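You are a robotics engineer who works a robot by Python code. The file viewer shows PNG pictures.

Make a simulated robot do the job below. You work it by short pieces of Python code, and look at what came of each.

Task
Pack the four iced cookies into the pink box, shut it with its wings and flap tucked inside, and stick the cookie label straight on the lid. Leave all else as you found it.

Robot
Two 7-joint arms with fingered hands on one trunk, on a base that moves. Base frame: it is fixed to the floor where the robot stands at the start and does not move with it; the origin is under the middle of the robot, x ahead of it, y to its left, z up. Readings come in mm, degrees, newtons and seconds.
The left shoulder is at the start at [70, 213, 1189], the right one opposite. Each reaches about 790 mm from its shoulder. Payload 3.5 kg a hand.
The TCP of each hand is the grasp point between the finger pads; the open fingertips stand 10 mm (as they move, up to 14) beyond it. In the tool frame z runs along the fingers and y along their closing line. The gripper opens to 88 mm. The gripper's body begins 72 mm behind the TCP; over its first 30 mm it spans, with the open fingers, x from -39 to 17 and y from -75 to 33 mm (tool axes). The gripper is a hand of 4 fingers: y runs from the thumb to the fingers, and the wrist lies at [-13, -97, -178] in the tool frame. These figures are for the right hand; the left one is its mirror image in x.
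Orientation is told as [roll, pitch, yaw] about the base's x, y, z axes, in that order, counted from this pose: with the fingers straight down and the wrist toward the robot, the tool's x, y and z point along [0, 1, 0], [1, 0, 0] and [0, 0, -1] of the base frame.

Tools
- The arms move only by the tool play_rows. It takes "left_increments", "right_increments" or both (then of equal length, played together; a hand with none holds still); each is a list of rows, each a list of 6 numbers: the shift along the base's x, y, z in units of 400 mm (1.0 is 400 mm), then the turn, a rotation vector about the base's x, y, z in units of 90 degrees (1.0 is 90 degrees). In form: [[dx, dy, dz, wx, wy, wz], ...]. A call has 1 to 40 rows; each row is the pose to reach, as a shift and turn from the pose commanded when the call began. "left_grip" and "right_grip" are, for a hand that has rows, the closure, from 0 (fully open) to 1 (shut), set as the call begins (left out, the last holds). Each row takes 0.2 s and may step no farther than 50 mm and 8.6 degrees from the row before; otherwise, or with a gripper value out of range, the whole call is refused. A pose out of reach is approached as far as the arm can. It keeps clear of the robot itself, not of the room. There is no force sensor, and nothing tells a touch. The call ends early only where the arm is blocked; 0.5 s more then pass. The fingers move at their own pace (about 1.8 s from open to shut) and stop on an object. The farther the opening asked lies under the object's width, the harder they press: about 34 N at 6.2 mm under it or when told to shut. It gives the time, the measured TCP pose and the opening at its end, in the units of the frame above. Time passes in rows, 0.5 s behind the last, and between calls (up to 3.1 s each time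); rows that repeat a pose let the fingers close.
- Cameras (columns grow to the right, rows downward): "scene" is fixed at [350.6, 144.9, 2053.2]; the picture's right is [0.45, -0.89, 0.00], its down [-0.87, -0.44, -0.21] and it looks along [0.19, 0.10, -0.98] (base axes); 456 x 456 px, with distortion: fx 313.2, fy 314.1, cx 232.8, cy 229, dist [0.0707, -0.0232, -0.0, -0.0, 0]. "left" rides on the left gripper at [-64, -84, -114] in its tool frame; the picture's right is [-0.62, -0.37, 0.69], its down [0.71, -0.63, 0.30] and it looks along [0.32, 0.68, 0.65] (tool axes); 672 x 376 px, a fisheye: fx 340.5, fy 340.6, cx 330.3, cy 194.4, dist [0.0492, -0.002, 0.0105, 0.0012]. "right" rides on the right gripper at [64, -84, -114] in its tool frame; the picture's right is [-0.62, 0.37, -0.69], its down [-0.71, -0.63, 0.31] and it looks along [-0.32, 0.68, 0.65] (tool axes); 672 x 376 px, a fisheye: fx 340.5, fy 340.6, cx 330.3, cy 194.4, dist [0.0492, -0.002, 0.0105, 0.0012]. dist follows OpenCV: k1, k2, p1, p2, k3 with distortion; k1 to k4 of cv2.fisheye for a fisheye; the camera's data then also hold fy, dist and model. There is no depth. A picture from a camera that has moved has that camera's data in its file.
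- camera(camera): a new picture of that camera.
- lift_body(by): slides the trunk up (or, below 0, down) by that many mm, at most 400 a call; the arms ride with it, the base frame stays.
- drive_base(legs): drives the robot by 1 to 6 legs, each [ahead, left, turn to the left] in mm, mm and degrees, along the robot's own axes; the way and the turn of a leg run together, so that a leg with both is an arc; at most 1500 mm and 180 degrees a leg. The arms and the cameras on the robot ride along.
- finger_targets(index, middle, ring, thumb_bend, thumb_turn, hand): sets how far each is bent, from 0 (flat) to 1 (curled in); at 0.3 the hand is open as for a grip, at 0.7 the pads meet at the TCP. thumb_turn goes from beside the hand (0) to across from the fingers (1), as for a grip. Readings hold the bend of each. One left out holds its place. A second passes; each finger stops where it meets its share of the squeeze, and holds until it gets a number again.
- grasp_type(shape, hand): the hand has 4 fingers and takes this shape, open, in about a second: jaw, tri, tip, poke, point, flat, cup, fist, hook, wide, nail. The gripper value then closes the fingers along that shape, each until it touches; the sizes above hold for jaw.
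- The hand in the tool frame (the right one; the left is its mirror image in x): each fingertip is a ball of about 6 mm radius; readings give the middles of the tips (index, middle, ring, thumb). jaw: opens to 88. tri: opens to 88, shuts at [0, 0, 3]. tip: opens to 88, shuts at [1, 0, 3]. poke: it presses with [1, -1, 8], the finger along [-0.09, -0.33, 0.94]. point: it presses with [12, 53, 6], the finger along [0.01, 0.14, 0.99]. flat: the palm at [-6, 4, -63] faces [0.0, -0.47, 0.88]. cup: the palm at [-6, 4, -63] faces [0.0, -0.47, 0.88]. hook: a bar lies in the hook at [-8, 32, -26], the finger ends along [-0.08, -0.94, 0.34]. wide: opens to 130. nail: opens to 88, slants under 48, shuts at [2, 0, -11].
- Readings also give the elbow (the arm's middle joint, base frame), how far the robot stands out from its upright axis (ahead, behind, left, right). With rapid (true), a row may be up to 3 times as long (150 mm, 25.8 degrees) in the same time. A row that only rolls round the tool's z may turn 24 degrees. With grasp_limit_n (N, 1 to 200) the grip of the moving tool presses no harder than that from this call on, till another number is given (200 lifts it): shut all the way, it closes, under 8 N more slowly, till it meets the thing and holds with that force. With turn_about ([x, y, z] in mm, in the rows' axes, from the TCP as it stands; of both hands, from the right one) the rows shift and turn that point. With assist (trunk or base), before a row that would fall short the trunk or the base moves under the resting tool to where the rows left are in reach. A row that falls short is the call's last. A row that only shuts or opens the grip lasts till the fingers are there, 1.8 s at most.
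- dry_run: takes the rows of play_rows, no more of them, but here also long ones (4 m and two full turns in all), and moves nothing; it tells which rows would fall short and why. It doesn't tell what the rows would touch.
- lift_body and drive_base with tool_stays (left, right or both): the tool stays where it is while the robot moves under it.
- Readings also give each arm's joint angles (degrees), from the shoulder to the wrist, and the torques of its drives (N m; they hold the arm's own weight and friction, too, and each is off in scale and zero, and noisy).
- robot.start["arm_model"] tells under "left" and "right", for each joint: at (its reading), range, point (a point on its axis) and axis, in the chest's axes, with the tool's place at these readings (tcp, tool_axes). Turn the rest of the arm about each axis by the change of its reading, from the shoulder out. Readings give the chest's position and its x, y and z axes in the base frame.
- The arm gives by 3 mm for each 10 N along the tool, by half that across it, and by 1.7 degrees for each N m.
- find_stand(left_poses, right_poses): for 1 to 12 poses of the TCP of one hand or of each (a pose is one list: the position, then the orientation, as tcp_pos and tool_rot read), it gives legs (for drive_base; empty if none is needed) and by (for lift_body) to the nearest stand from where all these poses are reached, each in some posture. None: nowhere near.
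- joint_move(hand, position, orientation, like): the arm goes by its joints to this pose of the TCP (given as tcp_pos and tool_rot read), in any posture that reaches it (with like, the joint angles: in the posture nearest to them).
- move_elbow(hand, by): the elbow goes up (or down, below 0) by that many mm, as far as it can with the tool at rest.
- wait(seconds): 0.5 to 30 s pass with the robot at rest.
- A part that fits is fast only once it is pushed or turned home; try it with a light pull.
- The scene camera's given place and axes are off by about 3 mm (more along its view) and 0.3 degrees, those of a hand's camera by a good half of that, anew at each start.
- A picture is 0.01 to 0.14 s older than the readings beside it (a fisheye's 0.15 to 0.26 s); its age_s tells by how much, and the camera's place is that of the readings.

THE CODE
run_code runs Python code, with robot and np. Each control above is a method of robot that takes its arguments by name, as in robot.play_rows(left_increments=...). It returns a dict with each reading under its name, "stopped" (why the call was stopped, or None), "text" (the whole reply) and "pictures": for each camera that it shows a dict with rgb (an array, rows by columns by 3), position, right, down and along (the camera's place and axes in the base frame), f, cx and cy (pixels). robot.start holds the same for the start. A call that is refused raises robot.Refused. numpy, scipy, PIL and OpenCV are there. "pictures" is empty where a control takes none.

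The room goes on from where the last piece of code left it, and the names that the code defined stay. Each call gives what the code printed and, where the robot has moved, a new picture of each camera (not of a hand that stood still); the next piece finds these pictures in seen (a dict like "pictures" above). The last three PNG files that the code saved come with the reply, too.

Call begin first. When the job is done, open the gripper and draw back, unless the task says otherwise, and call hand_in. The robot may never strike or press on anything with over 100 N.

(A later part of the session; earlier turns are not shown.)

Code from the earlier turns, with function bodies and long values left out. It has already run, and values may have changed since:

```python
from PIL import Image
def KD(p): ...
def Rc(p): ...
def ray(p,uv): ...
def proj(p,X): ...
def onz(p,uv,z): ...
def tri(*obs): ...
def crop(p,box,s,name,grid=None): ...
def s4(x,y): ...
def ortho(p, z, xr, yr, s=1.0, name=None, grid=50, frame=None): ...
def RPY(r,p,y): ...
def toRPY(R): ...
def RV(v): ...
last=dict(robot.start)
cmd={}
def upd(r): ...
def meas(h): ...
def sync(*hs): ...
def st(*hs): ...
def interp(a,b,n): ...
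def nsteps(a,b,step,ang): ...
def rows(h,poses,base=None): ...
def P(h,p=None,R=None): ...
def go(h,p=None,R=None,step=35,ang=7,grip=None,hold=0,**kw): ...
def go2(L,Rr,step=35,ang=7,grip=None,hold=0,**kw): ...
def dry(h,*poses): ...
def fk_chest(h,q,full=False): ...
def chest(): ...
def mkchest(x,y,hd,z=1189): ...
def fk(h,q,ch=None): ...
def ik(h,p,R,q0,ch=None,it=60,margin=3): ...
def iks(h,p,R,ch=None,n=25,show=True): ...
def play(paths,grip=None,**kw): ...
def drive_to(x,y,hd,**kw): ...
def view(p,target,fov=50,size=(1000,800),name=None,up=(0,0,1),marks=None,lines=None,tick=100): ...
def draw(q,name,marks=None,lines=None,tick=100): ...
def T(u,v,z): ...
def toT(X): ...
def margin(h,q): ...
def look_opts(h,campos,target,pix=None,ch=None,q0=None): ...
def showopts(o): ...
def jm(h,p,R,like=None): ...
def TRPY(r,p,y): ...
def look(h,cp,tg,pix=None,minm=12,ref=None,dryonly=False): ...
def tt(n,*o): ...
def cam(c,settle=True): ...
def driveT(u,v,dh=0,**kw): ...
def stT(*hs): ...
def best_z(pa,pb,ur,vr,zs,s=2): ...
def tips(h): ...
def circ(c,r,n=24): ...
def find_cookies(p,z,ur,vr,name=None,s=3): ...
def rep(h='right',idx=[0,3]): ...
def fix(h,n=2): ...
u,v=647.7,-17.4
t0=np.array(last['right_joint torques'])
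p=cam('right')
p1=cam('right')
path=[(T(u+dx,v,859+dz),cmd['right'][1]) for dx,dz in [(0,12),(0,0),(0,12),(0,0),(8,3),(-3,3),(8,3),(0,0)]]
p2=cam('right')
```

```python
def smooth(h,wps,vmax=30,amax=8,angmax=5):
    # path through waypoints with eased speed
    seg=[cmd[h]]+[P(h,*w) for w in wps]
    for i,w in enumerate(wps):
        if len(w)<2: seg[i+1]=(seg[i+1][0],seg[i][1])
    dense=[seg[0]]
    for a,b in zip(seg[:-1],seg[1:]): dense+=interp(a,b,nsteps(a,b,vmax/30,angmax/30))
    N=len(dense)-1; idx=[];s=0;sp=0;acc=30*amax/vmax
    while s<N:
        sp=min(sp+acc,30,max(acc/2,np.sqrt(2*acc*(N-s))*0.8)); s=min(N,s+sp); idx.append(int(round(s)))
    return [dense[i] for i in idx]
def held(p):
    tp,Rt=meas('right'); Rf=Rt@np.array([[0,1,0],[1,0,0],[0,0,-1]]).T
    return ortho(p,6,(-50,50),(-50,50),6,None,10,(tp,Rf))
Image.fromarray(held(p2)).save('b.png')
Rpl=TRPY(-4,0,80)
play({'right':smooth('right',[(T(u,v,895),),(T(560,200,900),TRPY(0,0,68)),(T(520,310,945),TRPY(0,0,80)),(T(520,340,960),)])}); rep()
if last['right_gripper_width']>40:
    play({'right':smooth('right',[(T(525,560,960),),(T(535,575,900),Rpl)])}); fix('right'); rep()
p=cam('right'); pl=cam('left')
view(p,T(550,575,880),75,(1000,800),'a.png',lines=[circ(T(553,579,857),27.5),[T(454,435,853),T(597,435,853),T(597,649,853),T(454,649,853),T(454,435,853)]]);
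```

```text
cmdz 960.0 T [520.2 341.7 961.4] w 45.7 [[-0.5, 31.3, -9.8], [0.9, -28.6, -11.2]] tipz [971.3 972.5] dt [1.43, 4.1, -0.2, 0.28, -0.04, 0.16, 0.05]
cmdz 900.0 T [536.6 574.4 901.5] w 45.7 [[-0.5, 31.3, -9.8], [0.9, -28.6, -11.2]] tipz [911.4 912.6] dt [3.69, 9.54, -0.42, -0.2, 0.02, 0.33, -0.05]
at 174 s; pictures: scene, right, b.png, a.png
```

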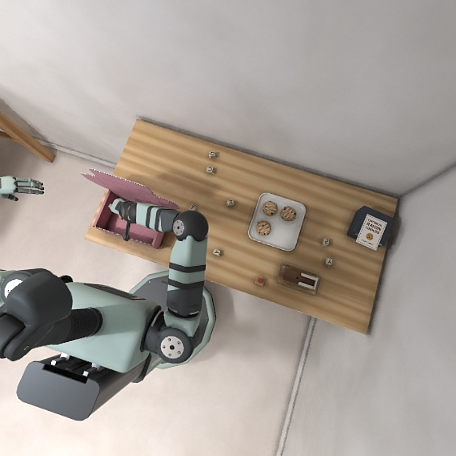

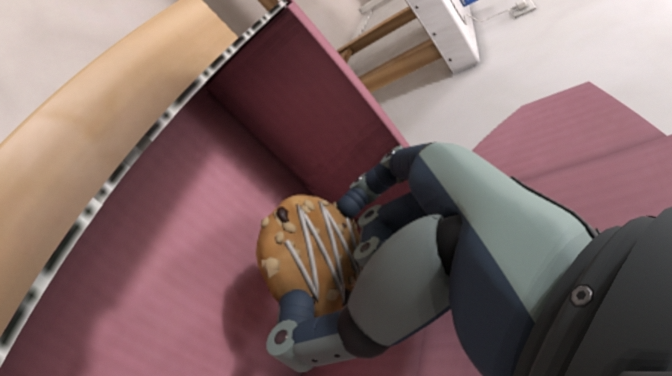

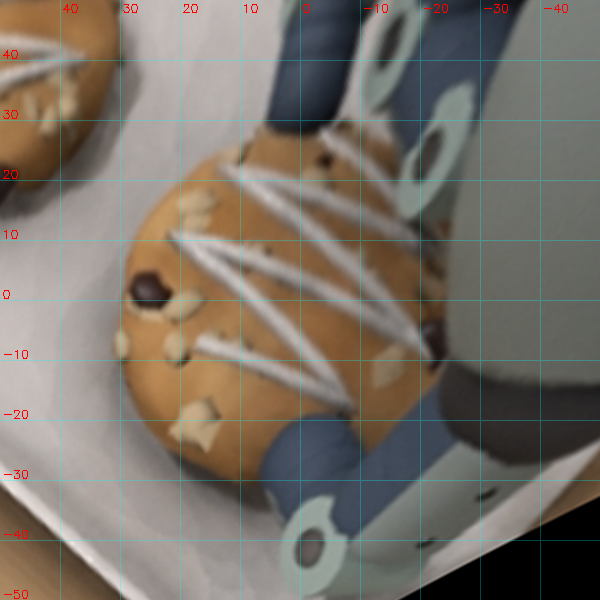

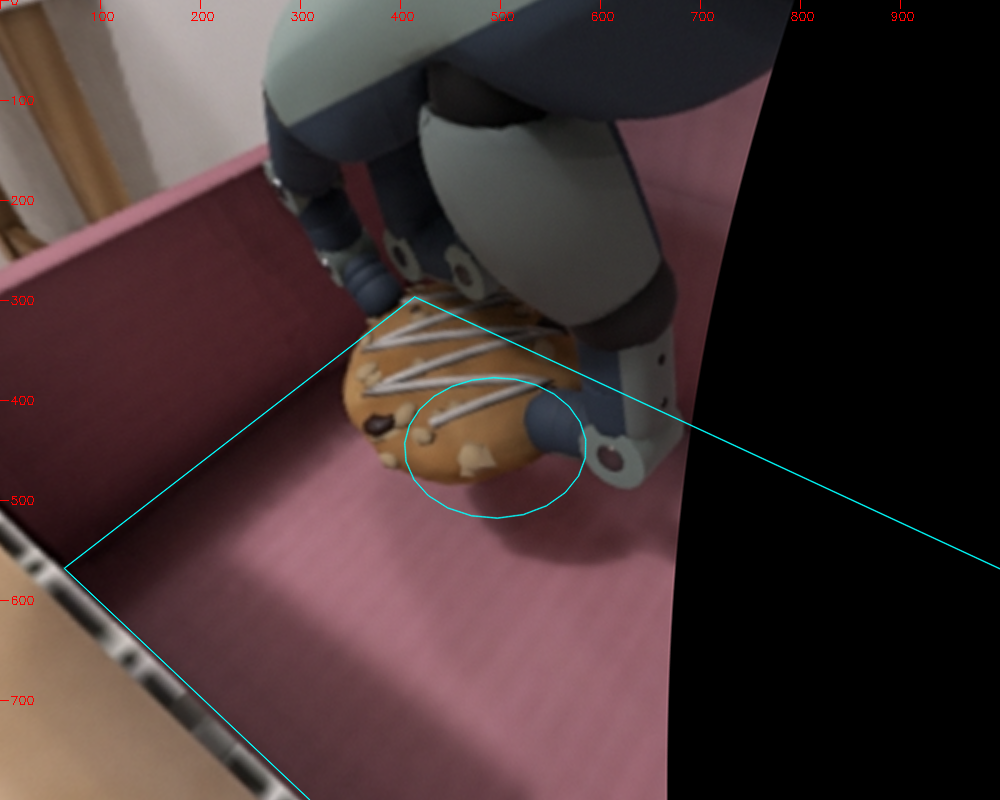

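```python
go('right',T(552,578,872),step=10); fix('right'); t0=np.array(last['right_joint torques']); rep()
for z in(858,854,852,850.5,849):
    go('right',T(552,578,z),step=5,hold=1); rep()
    if z<855 and last['right_joint torques'][4]-t0[4]>0.25: break
pl=cam('left'); view(pl,T(560,560,950),55,(1000,800),'a.png');
```

```text
cmdz 872.0 T [553.7 575.6 873.4] w 45.7 [[-0.5, 31.3, -9.8], [0.9, -28.6, -11.2]] tipz [883.3 884.4] dt [0.0, 0.0, 0.0, 0.0, 0.0, 0.0, 0.0]
cmdz 858.0 T [552.7 576.4 859.5] w 45.7 [[-0.5, 31.3, -9.8], [0.9, -28.6, -11.2]] tipz [869.4 870.6] dt [-0.43, -0.76, -0.04, -0.29, 0.0, 0.11, 0.0]
cmdz 854.0 T [553.4 577.5 854.2] w 45.7 [[-0.5, 31.3, -9.8], [0.1, -28.9, -11.5]] tipz [864.1 865.6] dt [-0.46, -0.86, -0.23, -0.33, 0.02, -0.01, -0.03]
cmdz 852.0 T [552.4 576.8 852.2] w 45.7 [[-0.5, 31.3, -9.8], [0.1, -28.9, -11.5]] tipz [862.1 863.6] dt [-0.63, -0.98, -0.23, -0.35, -0.03, -0.02, -0.03]
cmdz 850.5 T [552.6 577.1 852. ] w 45.8 [[0.0, 29.4, -10.3], [0.1, -28.9, -11.5]] tipz [862.4 863.4] dt [-0.35, -0.8, -0.34, 0.35, 0.16, -0.03, 0.0]
cmdz 849.0 T [552.2 577.  851.8] w 45.8 [[0.0, 29.4, -10.3], [-0.7, -28.0, -11.0]] tipz [862.2 862.7] dt [-1.76, -0.92, -1.25, 0.68, 0.41, -0.24, -0.02]
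at 181 s; pictures: scene, right, a.png
```

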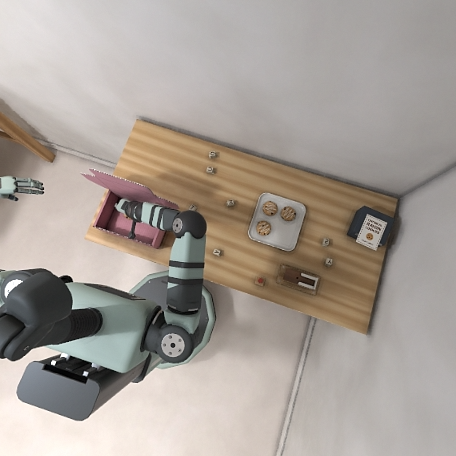

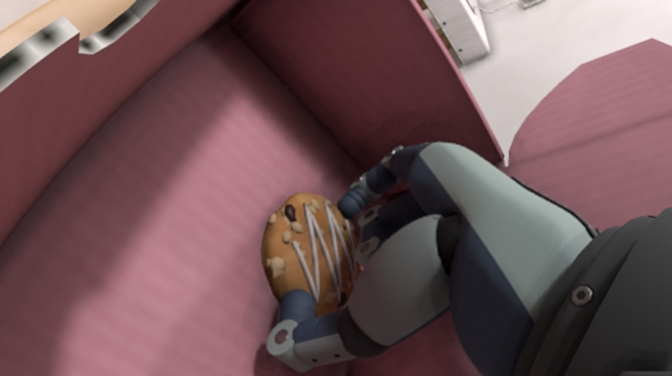

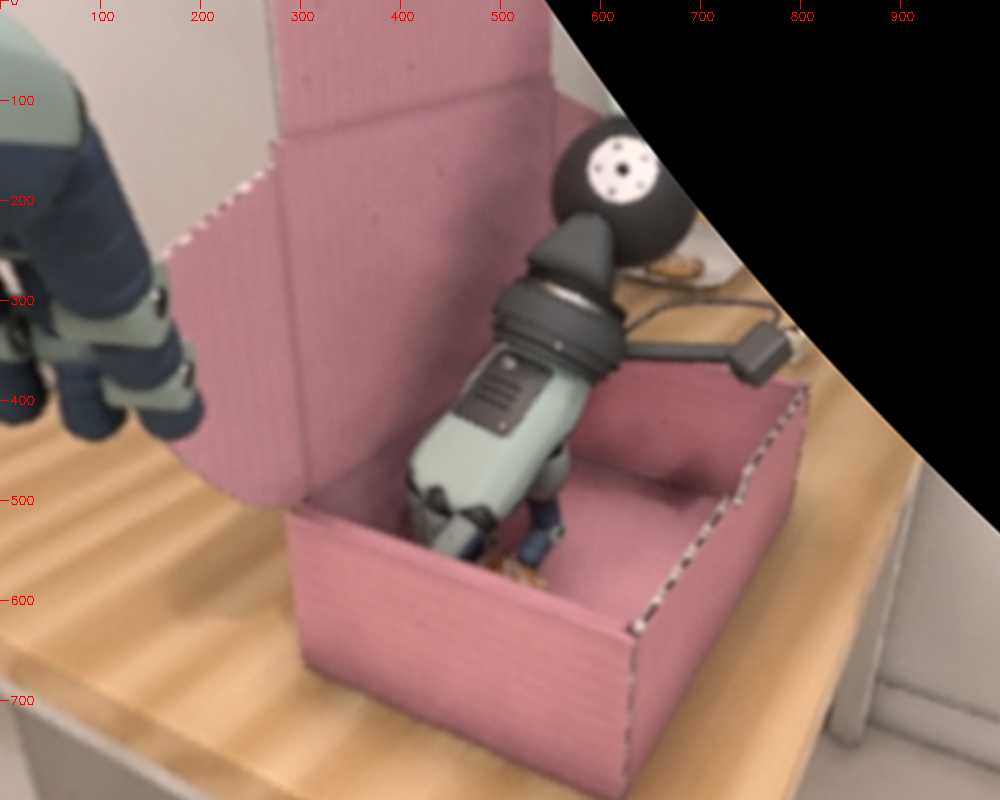

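```python
go('right',T(552,578,854),step=3); go('right',T(556,580,854),step=3); rep()
go('right',grip=0.35,hold=4); rep()
go('right',T(556,580,875),step=5); go('right',T(535,560,960),TRPY(0,0,80),step=20)
p=cam('right')
print(find_cookies(p,857,(450,600),(430,655),'b.png',s=4))
```

```text
cmdz 854.0 T [555.6 579.  855.4] w 45.8 [[0.0, 29.4, -10.3], [-0.7, -28.0, -11.0]] tipz [865.7 866.4] dt [0.06, 0.08, -0.12, -0.14, -0.02, 0.0, -0.03]
cmdz 854.0 T [556.  578.7 855.7] w 57.3 [[0.2, 34.6, -5.4], [-0.5, -35.1, -6.2]] tipz [861.1 861.9] dt [-0.21, -0.55, -0.05, -0.25, 0.04, 0.02, -0.01]
[(555.7, 578.5, np.float64(57.1))]
at 188 s; pictures: scene, right, b.png
```

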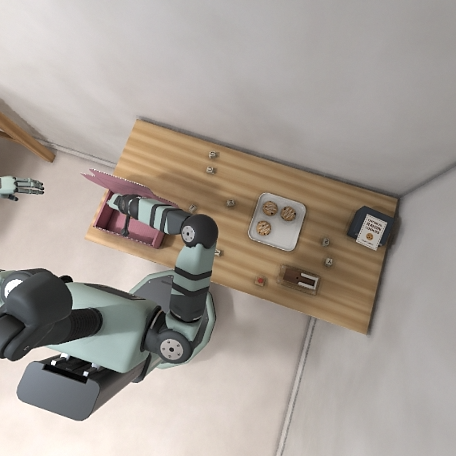

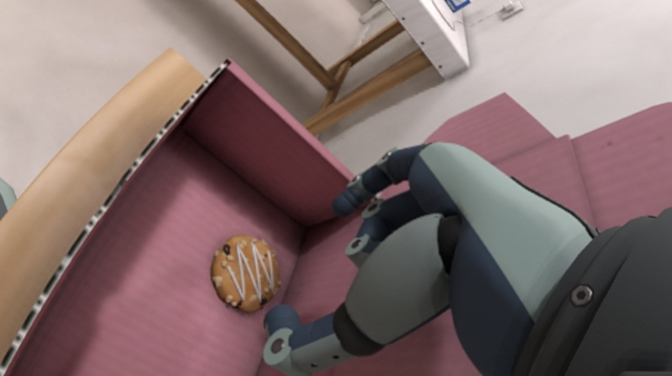

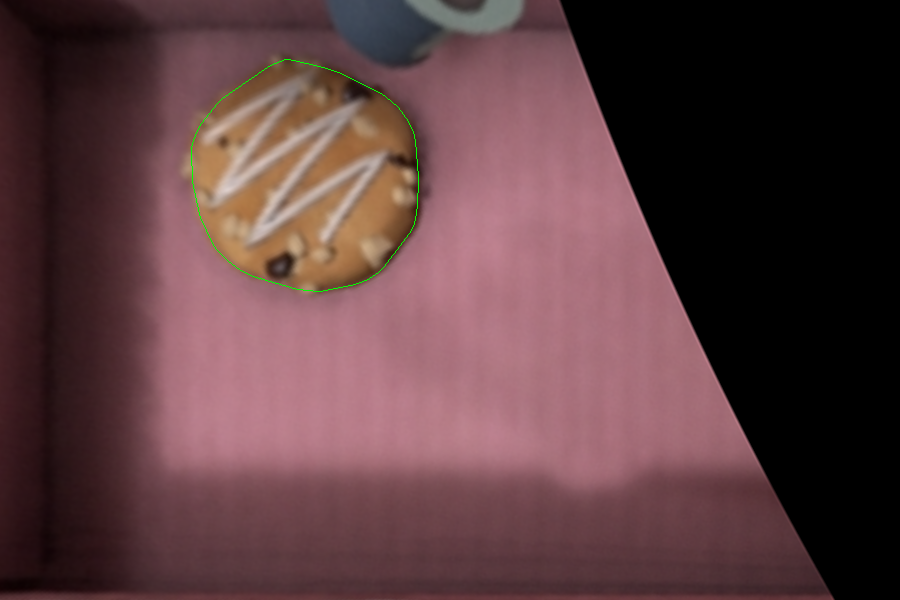

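```python
def to_tray(u,v):
    play({'right':smooth('right',[(T(520,330,965),TRPY(0,0,80)),(T(600,180,960),TRPY(0,0,60)),(T(min(u+42,745),v-3,945),TRPY(0,0,42))],vmax=40,angmax=7)},{'right':0.425},grasp_limit_n=200)
    p=cam('right'); f=find_cookies(p,857,(605,785),(-62,104),'b.png'); print(f,last['right_gripper_width'])
    return min(f,key=lambda c:np.hypot(c[0]-u,c[1]-v))
def pick(u,v,yaw=42):
    global t0
    go('right',T(u,v,885),TRPY(0,0,yaw),step=20); go('right',T(u,v,868),step=8); fix('right',3); t0=np.array(last['right_joint torques']); rep()
    for z in(860,856,853.5,852,850.7,849.5,848.3):
        go('right',T(u,v,z),step=4,hold=1); rep()
        if last['right_joint torques'][4]-t0[4]>0.27: break
    zm=meas('right')[0][2]
    if zm>853.6: print('touch too high'); return False
    go('right',grip=1.0,hold=4,grasp_limit_n=5); rep()
    go('right',T(u,v,860),step=3); rep(); p1=cam('right')
    upd(robot.wait(seconds=3))
    play({'right':[(T(u+dx,v,860+dz),cmd['right'][1]) for dx,dz in [(0,12),(0,0),(0,12),(0,0),(6,3),(-3,3),(6,3),(0,0)]]}); p2=cam('right'); rep()
    Image.fromarray(np.hstack([p1['rgb'][150:376,200:420],p2['rgb'][150:376,200:420]])).resize((1320,678),Image.BICUBIC).save('a.png')
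    return True
c=to_tray(653,61); u,v=c[0]-.3,c[1]
pick(u,v)
```

```text
[(653.3, 61.5, np.float64(56.3)), (735.8, 61.0, np.float64(56.6))] 50.3
cmdz 868.0 T [654.6  62.8 866.9] w 50.3 [[1.1, 31.4, -9.0], [1.1, -30.8, -10.7]] tipz [875.9 877.7] dt [0.0, 0.0, 0.0, 0.0, 0.0, 0.0, 0.0]
cmdz 860.0 T [653.7  62.1 859.7] w 50.3 [[1.1, 31.4, -9.0], [1.1, -30.8, -10.7]] tipz [868.7 870.5] dt [0.9, 0.97, -0.42, 0.6, 0.03, 0.16, -0.07]
cmdz 856.0 T [653.9  61.4 856.1] w 50.3 [[1.1, 31.4, -9.0], [1.1, -30.8, -10.7]] tipz [865.1 866.9] dt [0.45, 0.57, -0.27, 0.21, 0.03, 0.11, -0.04]
cmdz 853.5 T [653.4  62.6 852. ] w 50.3 [[1.1, 31.4, -9.0], [1.1, -30.8, -10.7]] tipz [861.  862.7] dt [0.73, 1.24, -0.57, 0.55, 0.14, 0.12, -0.06]
cmdz 852.0 T [653.3  63.  851.6] w 50.3 [[0.5, 30.8, -8.9], [-0.5, -31.8, -10.2]] tipz [860.5 861.8] dt [-0.49, 0.49, -0.81, 0.18, 0.27, 0.15, -0.04]
cmdz 850.7 T [653.3  63.2 851.2] w 50.3 [[0.5, 30.8, -8.9], [-0.5, -31.8, -10.2]] tipz [860.1 861.4] dt [-0.56, 0.45, -1.14, 0.44, 0.33, 0.13, -0.06]
cmdz 850.7 T [653.5  63.3 851.1] w 49.3 [[0.0, 30.0, -9.9], [0.4, -29.8, -11.3]] tipz [861.  862.4] dt [-0.67, 0.76, -1.17, 0.44, 0.37, 0.08, -0.02]
cmdz 860.0 T [652.9  63.1 859. ] w 49.3 [[0.9, 29.5, -10.2], [1.4, -29.5, -9.4]] tipz [869.2 868.5] dt [1.02, 0.84, -0.17, 0.33, 0.12, 0.02, -0.01]
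cmdz 860.0 T [652.8  63.  859. ] w 49.3 [[0.9, 29.5, -10.2], [1.4, -29.5, -9.4]] tipz [869.2 868.5] dt [0.83, 0.77, -0.28, 0.39, 0.08, 0.09, -0.02]
at 210 s; pictures: scene, right, b.png, a.png
```

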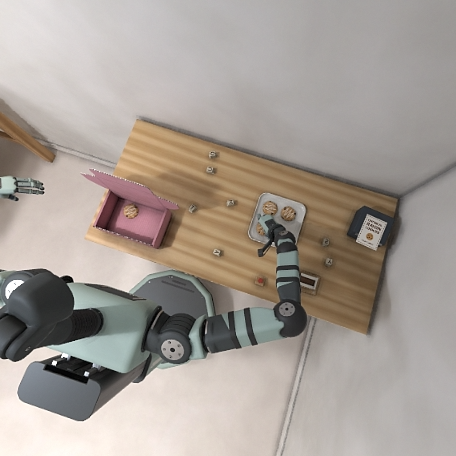

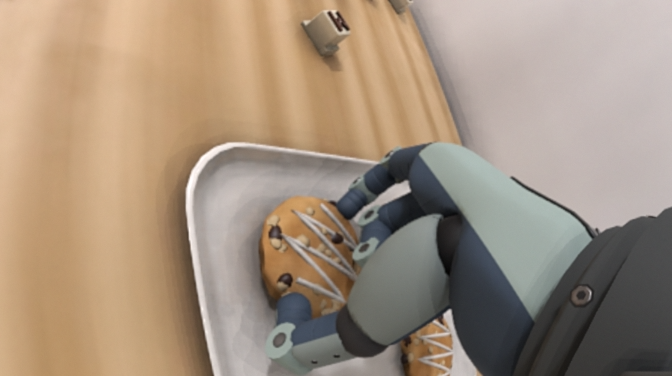

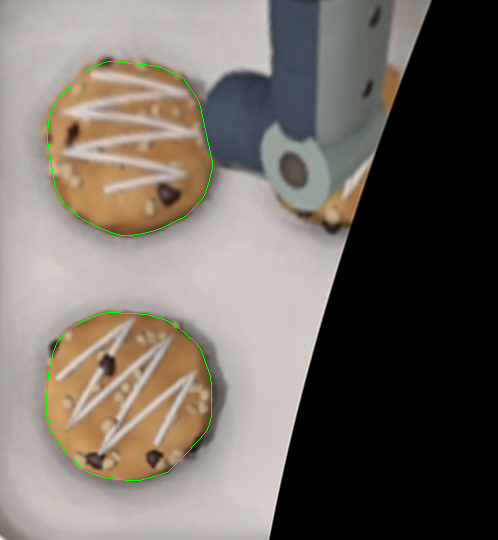

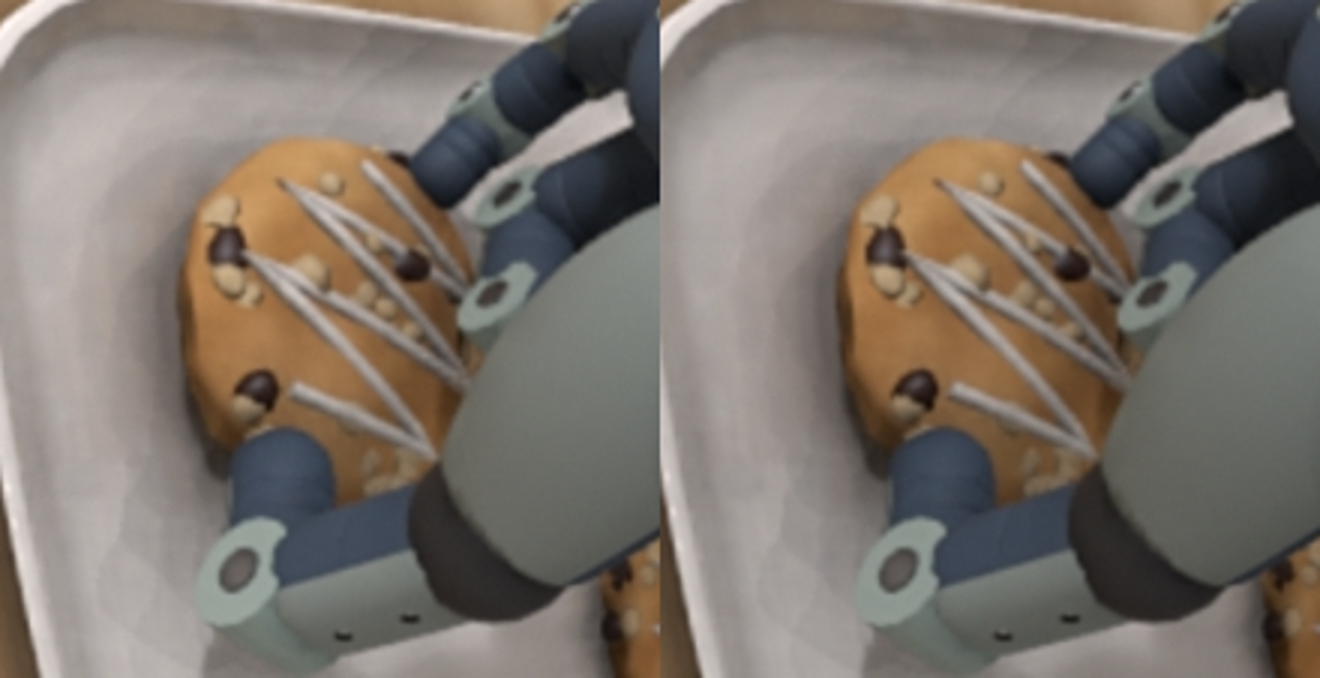

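```python
def place(pu,pv,Rp):
    global t0
    u,v,_=toT(cmd['right'][0])
    play({'right':smooth('right',[(T(u,v,895),),(T(560,200,900),TRPY(0,0,68)),(T(520,310,945),TRPY(0,0,80)),(T(520,340,960),),(T(min(pu,530),pv,960),),(T(min(pu,545),pv,905),Rp),(T(pu,pv,875),)])})
    fix('right'); t0=np.array(last['right_joint torques']); rep()
    if last['right_gripper_width']<42: print('LOST'); return
    ph=cam('right')
    for z in(860,856,854):
        go('right',T(pu,pv,z),step=5,hold=1); rep()
        if meas('right')[0][2]<855.6: break
    go('right',grip=0.35,hold=4); rep()
    go('right',T(pu,pv,878),step=5); go('right',T(min(pu,530),pv,935),TRPY(0,0,80),step=20);  go('right',T(530,520,965),step=20)
    p=cam('right')
    print(find_cookies(p,857,(450,600),(430,655),'b.png',s=4))
place(556,503,Rpl)
```

```text
cmdz 875.0 T [556.  503.  874.7] w 46.5 [[0.7, 30.5, -9.0], [0.3, -28.8, -10.6]] tipz [883.5 885.4] dt [0.0, 0.0, 0.0, 0.0, 0.0, 0.0, 0.0]
cmdz 860.0 T [557.3 502.5 861.3] w 46.5 [[0.7, 30.5, -9.0], [0.3, -28.8, -10.6]] tipz [870.1 872. ] dt [-0.89, -0.31, 0.1, -0.26, -0.04, 0.09, 0.02]
cmdz 856.0 T [556.5 502.4 856. ] w 46.5 [[0.7, 30.5, -9.0], [0.3, -28.8, -10.6]] tipz [864.9 866.6] dt [-0.57, 0.04, -0.01, -0.19, -0.07, 0.03, -0.03]
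cmdz 854.0 T [556.2 503.3 854.2] w 46.4 [[0.8, 30.0, -10.0], [1.5, -29.2, -10.3]] tipz [864.  864.5] dt [-0.64, 0.61, -0.03, 0.03, 0.03, 0.0, -0.03]
cmdz 854.0 T [556.3 503.  853.7] w 56.9 [[0.0, 35.3, -6.0], [0.1, -35.9, -5.7]] tipz [859.6 859.4] dt [-0.93, -0.58, -0.58, 0.06, 0.16, -0.03, -0.02]
[(552.8, 502.9, np.float64(55.6)), (552.3, 577.8, np.float64(56.6))]
at 227 s; pictures: scene, right, b.png
```

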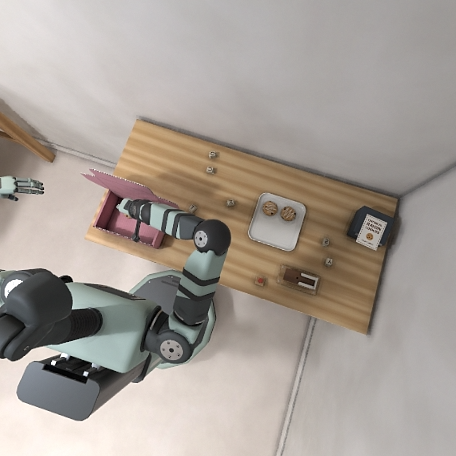

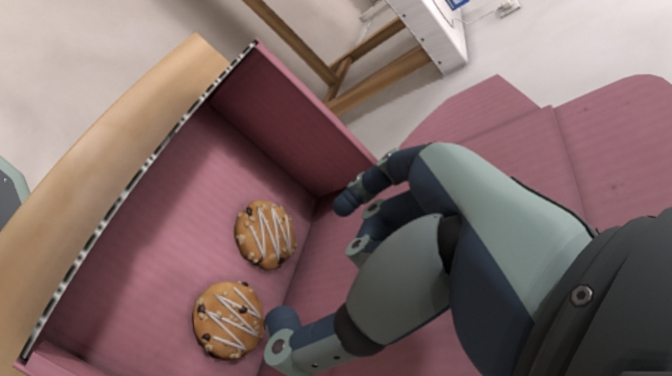

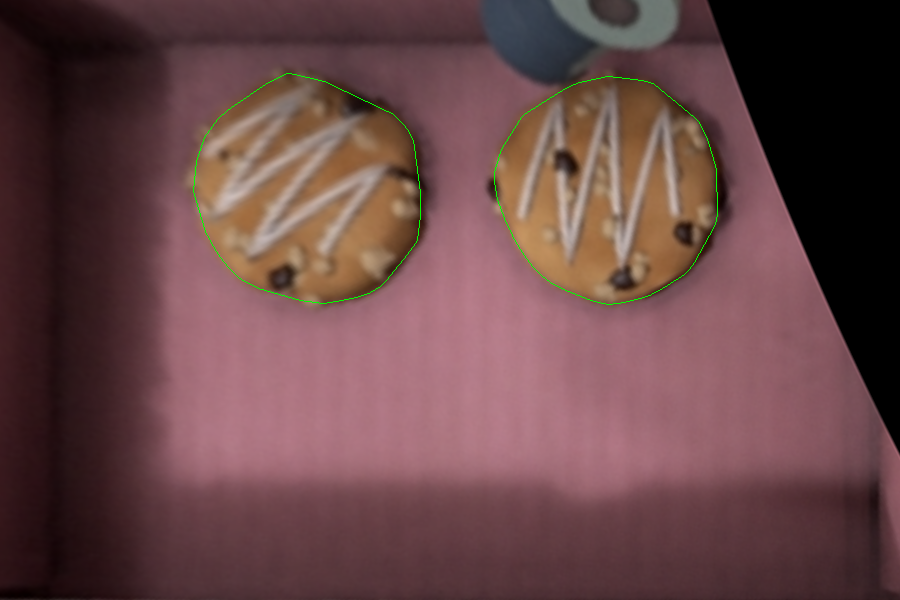

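```python
pl2=cam('left')
def boxlines(u0=451,u1=600,v0=425.5,v1=659,z0=850,z1=929,sk=2.5):
    c=[(u0-sk/2,v0),(u1-sk/2,v0),(u1+sk/2,v1),(u0+sk/2,v1)]
    return [[T(a,b,z) for a,b in c+c[:1]] for z in(z0,z1)]+[[T(a,b,z0),T(a,b,z1)] for a,b in c]
view(pl,T(520,580,900),45,(900,700),'a.png',lines=boxlines());view(pl2,T(520,580,900),45,(900,700),'b.png',lines=boxlines());
print(pl['position'],pl2['position'])
```

```text
[ 230.1  941.5 1140.8] [ 229.6  941.8 1141.2]
at 228 s; pictures: scene, a.png, b.png
```

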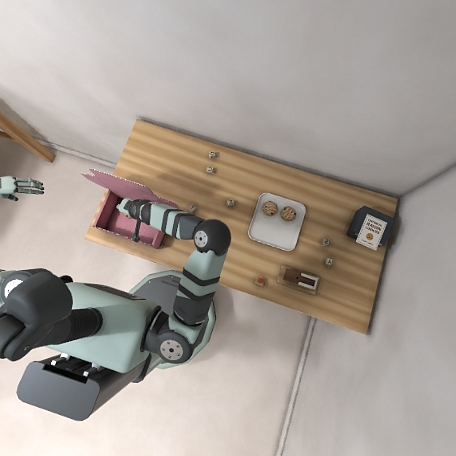

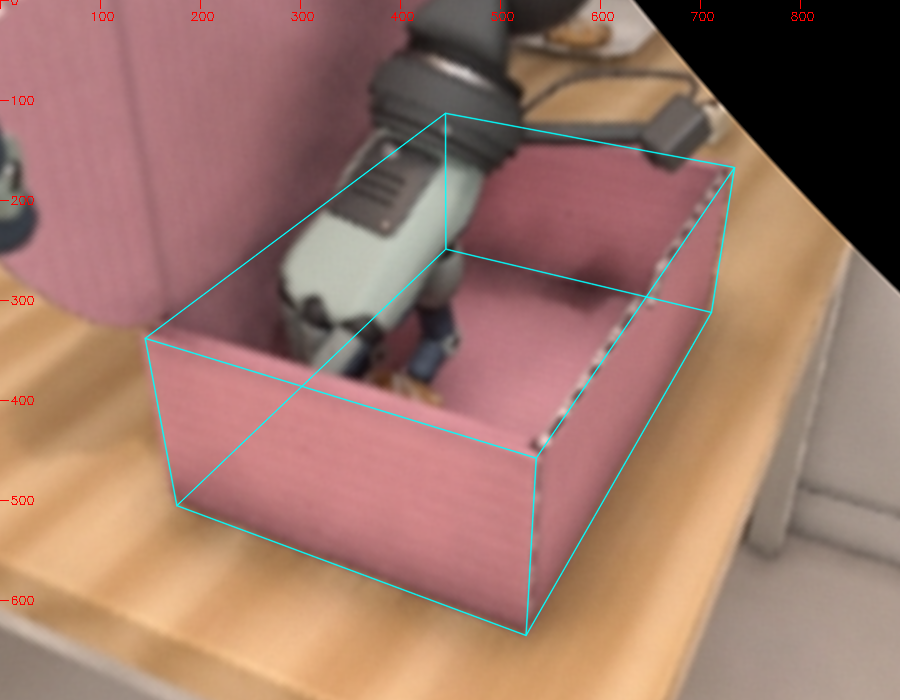

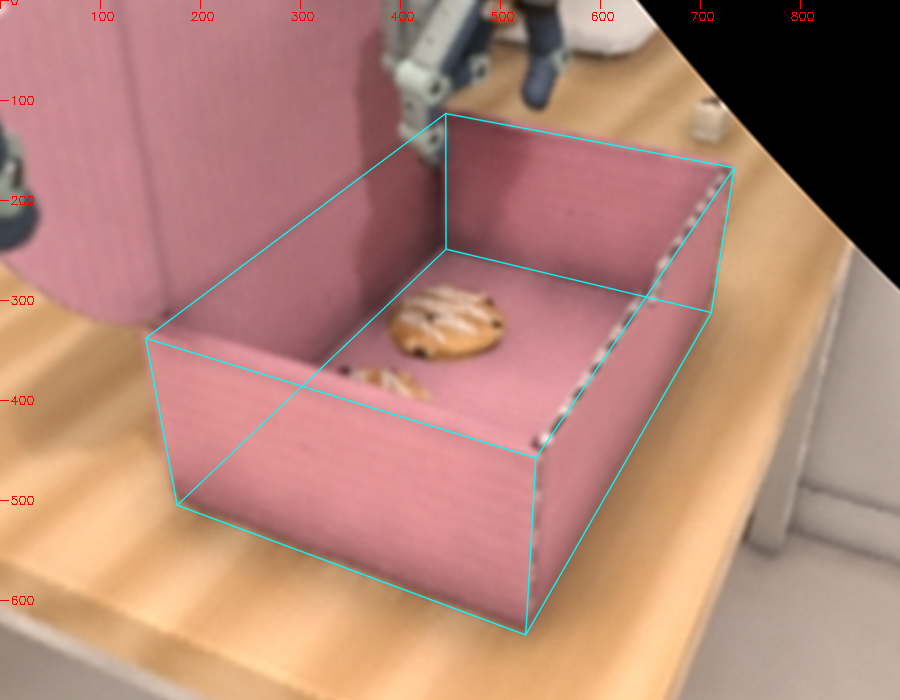

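```python
play({'right':smooth('right',[(T(520,330,965),TRPY(0,0,80)),(T(600,180,960),TRPY(0,0,60)),(T(760,-25,945),TRPY(0,0,42))],vmax=40,angmax=7)},{'right':0.425},grasp_limit_n=200)
p=cam('right'); print(find_cookies(p,857,(605,785),(-62,104),'b.png'),last['right_gripper_width'])
u,v=735.6,60.2
pick(u,v)
```

```text
[(737.3, 59.8, np.float64(57.3)), (739.2, -12.6, np.float64(56.1))] 50.3
cmdz 868.0 T [735.6  60.1 868.8] w 50.3 [[1.1, 30.9, -9.2], [-0.3, -32.3, -9.5]] tipz [878.1 878.2] dt [0.0, 0.0, 0.0, 0.0, 0.0, 0.0, 0.0]
cmdz 860.0 T [735.8  60.5 861.4] w 50.3 [[1.1, 30.9, -9.2], [-0.3, -32.3, -9.5]] tipz [870.7 870.8] dt [0.55, 0.65, -0.06, 0.24, 0.0, 0.03, -0.02]
cmdz 856.0 T [734.4  60.8 856.9] w 50.3 [[1.1, 30.9, -9.2], [-0.3, -32.3, -9.5]] tipz [866.2 866.3] dt [-0.18, 0.95, -0.25, 0.22, -0.08, 0.04, -0.04]
cmdz 853.5 T [734.7  58.8 854.1] w 50.3 [[-0.5, 31.3, -8.6], [-0.3, -32.3, -9.5]] tipz [862.8 863.5] dt [-0.47, 0.23, -0.07, -0.25, 0.0, 0.04, 0.02]
cmdz 852.0 T [735.5  60.6 853.6] w 50.1 [[-0.5, 31.3, -8.6], [-0.3, -32.3, -9.5]] tipz [862.3 863. ] dt [-1.2, 0.48, -0.61, -0.01, 0.16, 0.01, 0.0]
cmdz 850.7 T [734.7  61.7 852.9] w 50.0 [[0.1, 30.8, -9.1], [-0.3, -32.3, -9.5]] tipz [862.1 862.3] dt [-1.27, 0.24, -0.76, 0.02, 0.21, 0.0, 0.01]
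cmdz 849.5 T [735.2  61.4 852.9] w 50.0 [[-0.2, 32.4, -8.7], [-0.3, -32.3, -9.5]] tipz [861.7 862.3] dt [-0.93, 0.24, -0.66, 0.01, 0.18, 0.04, -0.01]
cmdz 848.3 T [735.8  61.1 852. ] w 50.4 [[-0.6, 31.5, -8.7], [-0.3, -32.3, -9.5]] tipz [860.8 861.4] dt [-2.92, 1.43, -1.72, 0.15, 0.52, 0.08, -0.1]
cmdz 848.3 T [735.8  61.  850.6] w 49.2 [[0.6, 30.1, -10.1], [0.6, -30.5, -9.6]] tipz [860.8 860.1] dt [-1.96, 0.73, -1.72, 0.56, 0.59, 0.05, -0.04]
cmdz 860.0 T [735.8  60.2 860.4] w 49.9 [[0.0, 28.8, -8.5], [-0.2, -29.5, -10.3]] tipz [869.  870.6] dt [0.47, 0.18, -0.14, 0.08, 0.03, -0.03, 0.02]
cmdz 860.0 T [735.5  60.5 860.6] w 49.9 [[0.0, 28.8, -8.5], [-0.2, -29.5, -10.3]] tipz [869.2 870.8] dt [0.3, 0.48, -0.08, -0.24, -0.01, -0.02, 0.01]
at 250 s; pictures: scene, right, b.png, a.png
```

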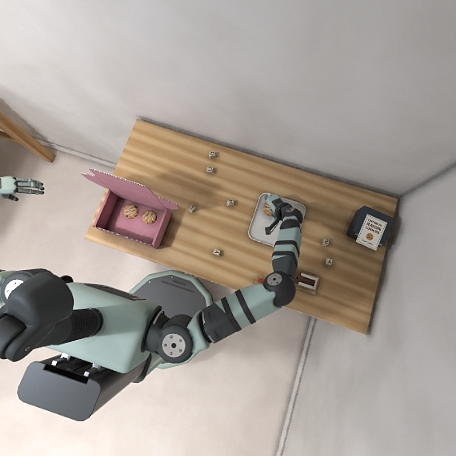

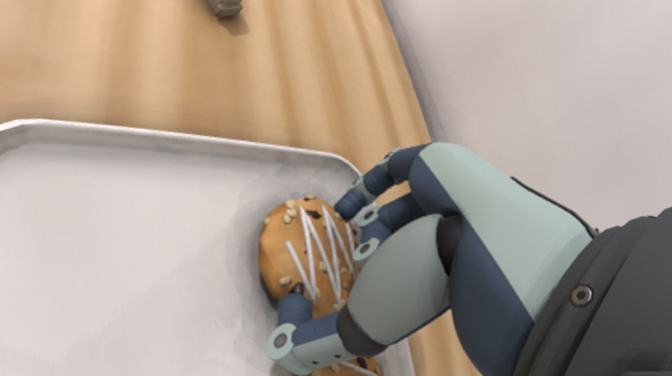

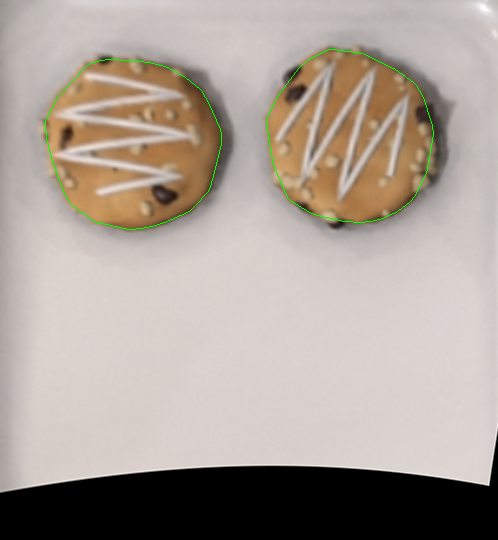

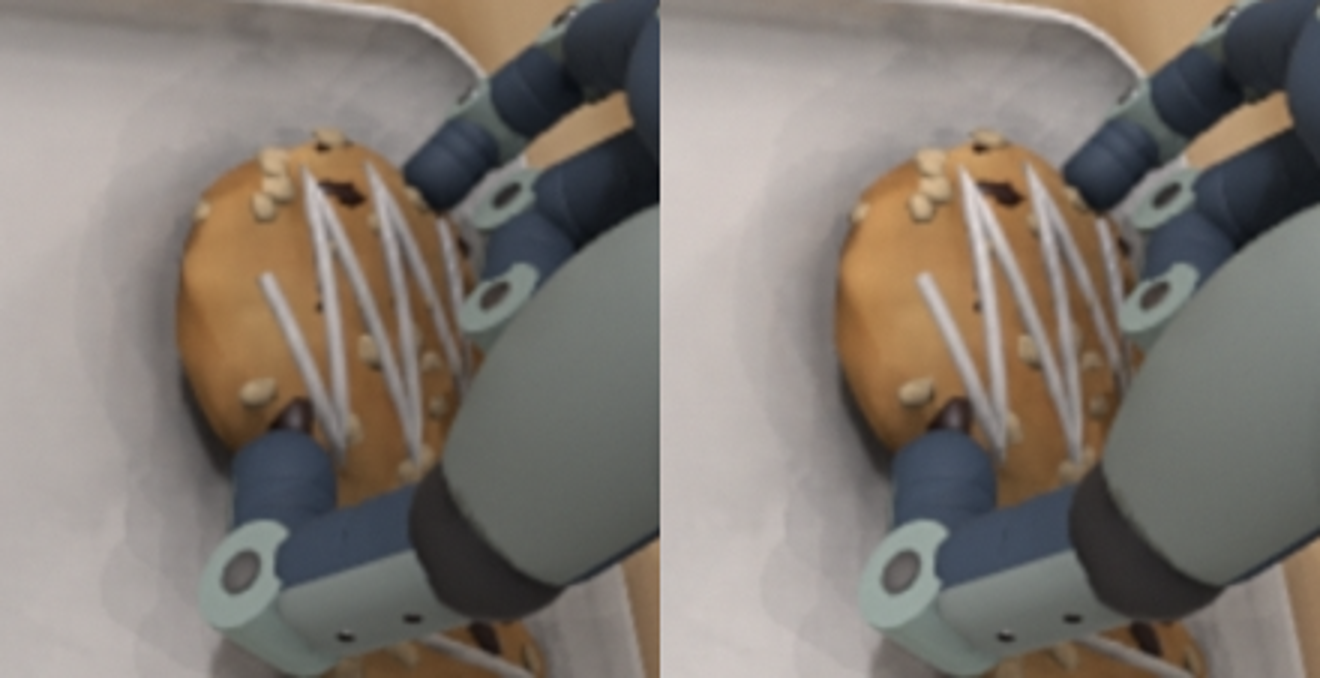

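```python
place(495,580,TRPY(0,0,82))
```

```text
cmdz 875.0 T [495.2 580.3 875.4] w 49.9 [[0.0, 28.8, -8.5], [-0.2, -29.5, -10.3]] tipz [884.  885.6] dt [0.0, 0.0, 0.0, 0.0, 0.0, 0.0, 0.0]
cmdz 860.0 T [494.2 580.3 860.1] w 49.9 [[0.0, 28.8, -8.5], [-0.2, -29.5, -10.3]] tipz [868.7 870.3] dt [-0.26, -0.81, 0.01, -0.03, -0.07, 0.07, -0.02]
cmdz 856.0 T [494.1 580.8 856.3] w 49.9 [[0.0, 28.8, -8.5], [-0.2, -29.5, -10.3]] tipz [864.9 866.5] dt [-0.4, -0.81, -0.14, -0.05, -0.03, 0.06, -0.01]
cmdz 854.0 T [495.1 580.4 853.9] w 49.9 [[0.0, 28.8, -8.5], [-0.2, -29.5, -10.3]] tipz [862.5 864.1] dt [-0.77, -0.27, -0.14, -0.09, -0.03, -0.02, -0.04]
cmdz 854.0 T [495.3 580.3 853.9] w 57.2 [[0.3, 34.2, -4.7], [-0.1, -35.1, -6.1]] tipz [858.7 859.9] dt [-0.44, -0.86, -0.08, 0.13, 0.05, 0.0, -0.01]
[(555.8, 501.8, np.float64(55.8))]
at 265 s; pictures: scene, right, b.png
```

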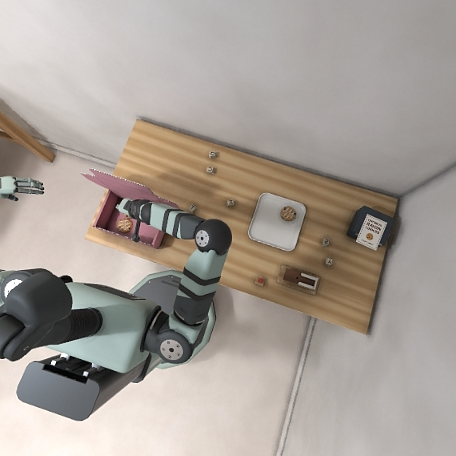

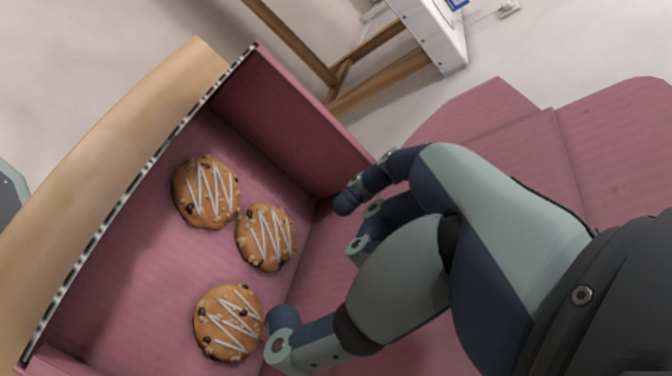

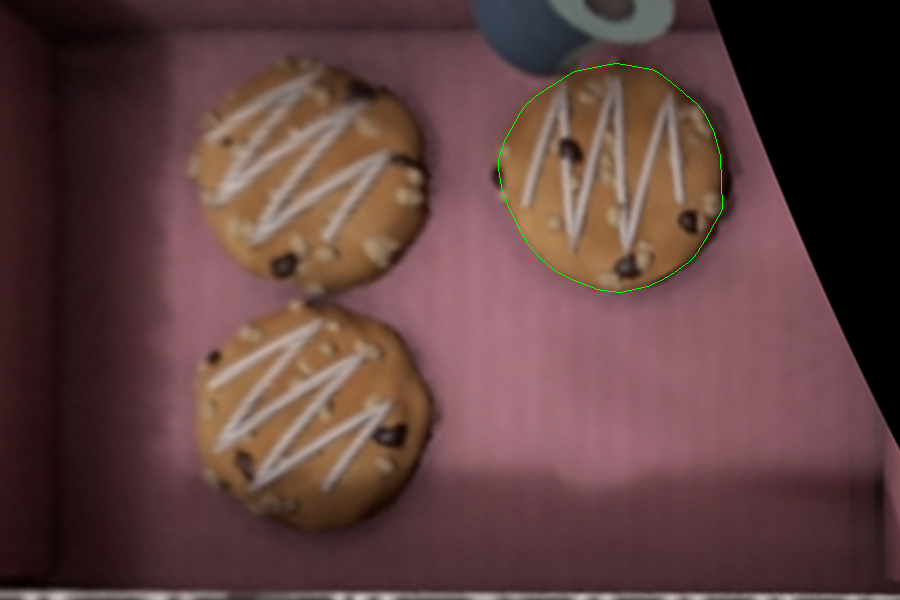

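```python
play({'right':smooth('right',[(T(520,330,965),TRPY(0,0,80)),(T(600,180,960),TRPY(0,0,60)),(T(760,-25,945),TRPY(0,0,42))],vmax=40,angmax=7)},{'right':0.425},grasp_limit_n=200)
p=cam('right'); print(find_cookies(p,857,(605,785),(-62,104),'b.png'),last['right_gripper_width'])
u,v=738,-12.4
pick(u,v)
```

```text
[(739.4, -13.7, np.float64(56.2))] 50.1
cmdz 868.0 T [737.9 -12.9 866.9] w 50.1 [[-0.3, 31.4, -9.2], [0.1, -31.6, -9.3]] tipz [876.  876.3] dt [0.0, 0.0, 0.0, 0.0, 0.0, 0.0, 0.0]
cmdz 860.0 T [739.2 -13.  860. ] w 50.1 [[-0.3, 31.4, -9.2], [0.1, -31.6, -9.3]] tipz [869.1 869.4] dt [0.19, 0.57, -0.13, 0.2, 0.02, 0.05, 0.02]
cmdz 856.0 T [738.2 -14.2 855.1] w 50.1 [[-0.3, 31.4, -9.2], [0.1, -31.6, -9.3]] tipz [864.2 864.5] dt [-0.02, 0.45, -0.1, -0.01, -0.01, -0.04, 0.0]
cmdz 853.5 T [737.5 -13.8 853.4] w 49.7 [[0.2, 31.2, -9.8], [0.1, -31.6, -9.3]] tipz [863.1 862.8] dt [-1.05, 1.47, -0.66, 0.52, 0.19, -0.01, -0.03]
cmdz 852.0 T [738.5 -12.8 851.9] w 50.4 [[0.1, 32.2, -8.9], [0.1, -31.6, -9.3]] tipz [860.7 861.3] dt [-1.18, 1.55, -0.8, 0.65, 0.31, 0.02, -0.06]
cmdz 852.0 T [738.1 -12.9 851.8] w 46.0 [[0.0, 31.0, -10.2], [-0.3, -29.2, -11.3]] tipz [861.9 863.2] dt [-0.54, 0.42, -1.03, 0.45, 0.35, 0.01, -0.02]
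cmdz 860.0 T [738.8 -12.6 858.5] w 46.0 [[0.0, 31.0, -10.2], [-0.3, -29.2, -11.3]] tipz [868.6 869.9] dt [-0.06, 0.82, -0.28, 0.03, 0.12, -0.02, -0.02]
cmdz 860.0 T [737.5 -13.3 858.9] w 46.0 [[0.0, 31.0, -10.2], [-0.3, -29.2, -11.3]] tipz [869.  870.3] dt [0.66, 1.05, -0.35, 0.26, 0.07, -0.01, -0.02]
at 287 s; pictures: scene, right, b.png, a.png
```

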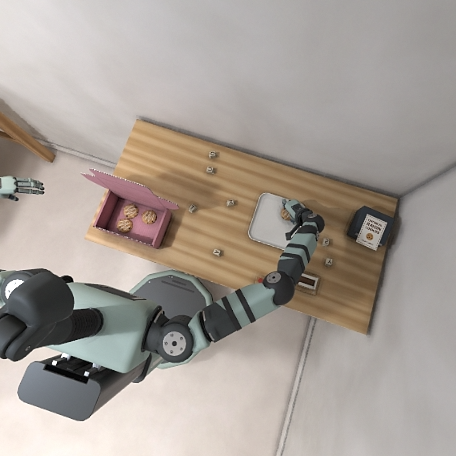

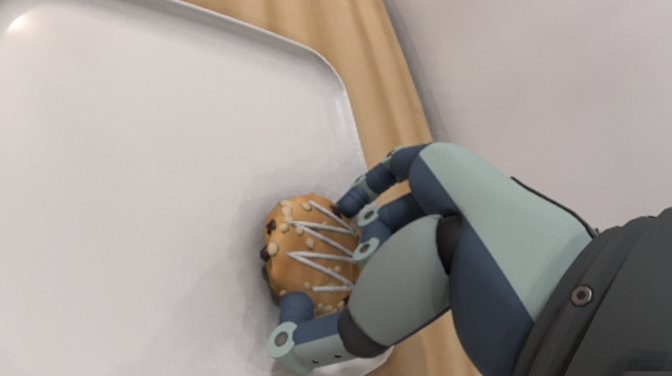

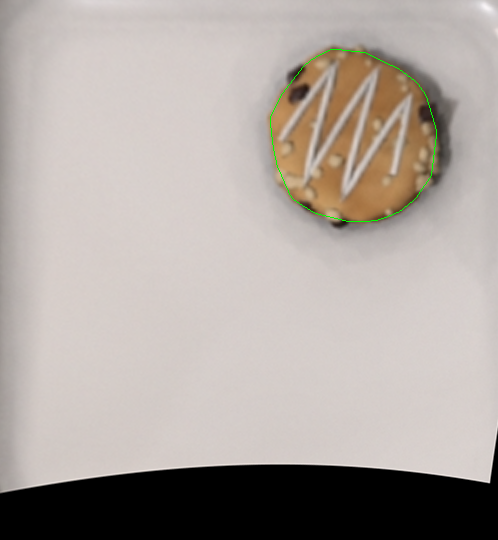

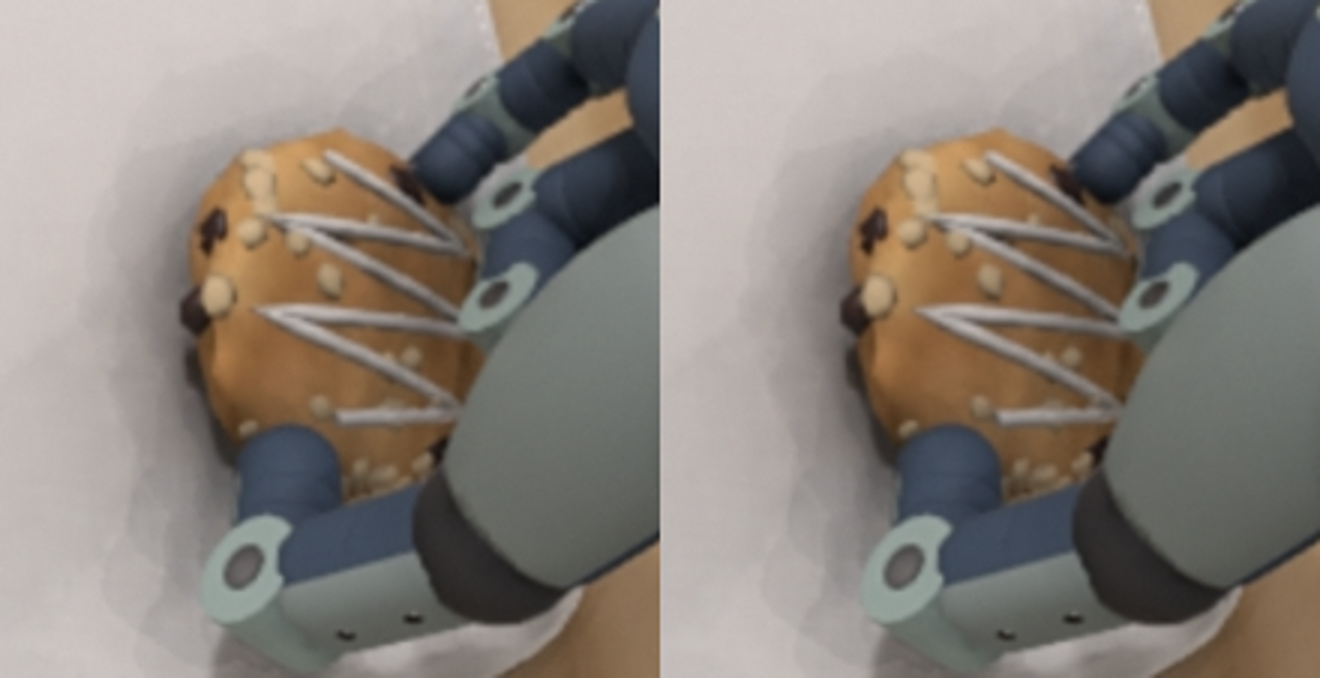

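```python
place(494,503,TRPY(0,0,82))
```

```text
cmdz 875.0 T [495.6 504.8 875.1] w 46.0 [[0.0, 31.0, -10.2], [-0.3, -29.2, -11.3]] tipz [885.3 886.4] dt [0.0, 0.0, 0.0, 0.0, 0.0, 0.0, 0.0]
cmdz 860.0 T [494.  503.6 860.6] w 46.0 [[0.0, 31.0, -10.2], [-0.3, -29.2, -11.3]] tipz [870.8 871.9] dt [0.42, -0.14, -0.03, -0.22, -0.05, 0.0, -0.05]
cmdz 856.0 T [495.3 503.5 857.7] w 46.0 [[0.0, 31.0, -10.2], [-0.3, -29.2, -11.3]] tipz [867.9 869. ] dt [0.11, 0.68, -0.12, 0.01, -0.06, -0.02, -0.07]
cmdz 854.0 T [494.8 505.2 855.8] w 46.0 [[0.0, 31.0, -10.2], [-0.3, -29.2, -11.3]] tipz [866.  867.1] dt [0.15, -0.26, -0.12, -0.08, -0.05, -0.01, -0.08]
cmdz 854.0 T [494.6 505.2 855.9] w 56.6 [[-0.4, 34.2, -6.9], [0.1, -34.8, -7.5]] tipz [862.8 863.4] dt [0.48, 0.01, 0.05, 0.11, 0.03, -0.06, -0.04]
[]
at 304 s; pictures: scene, right, b.png
```

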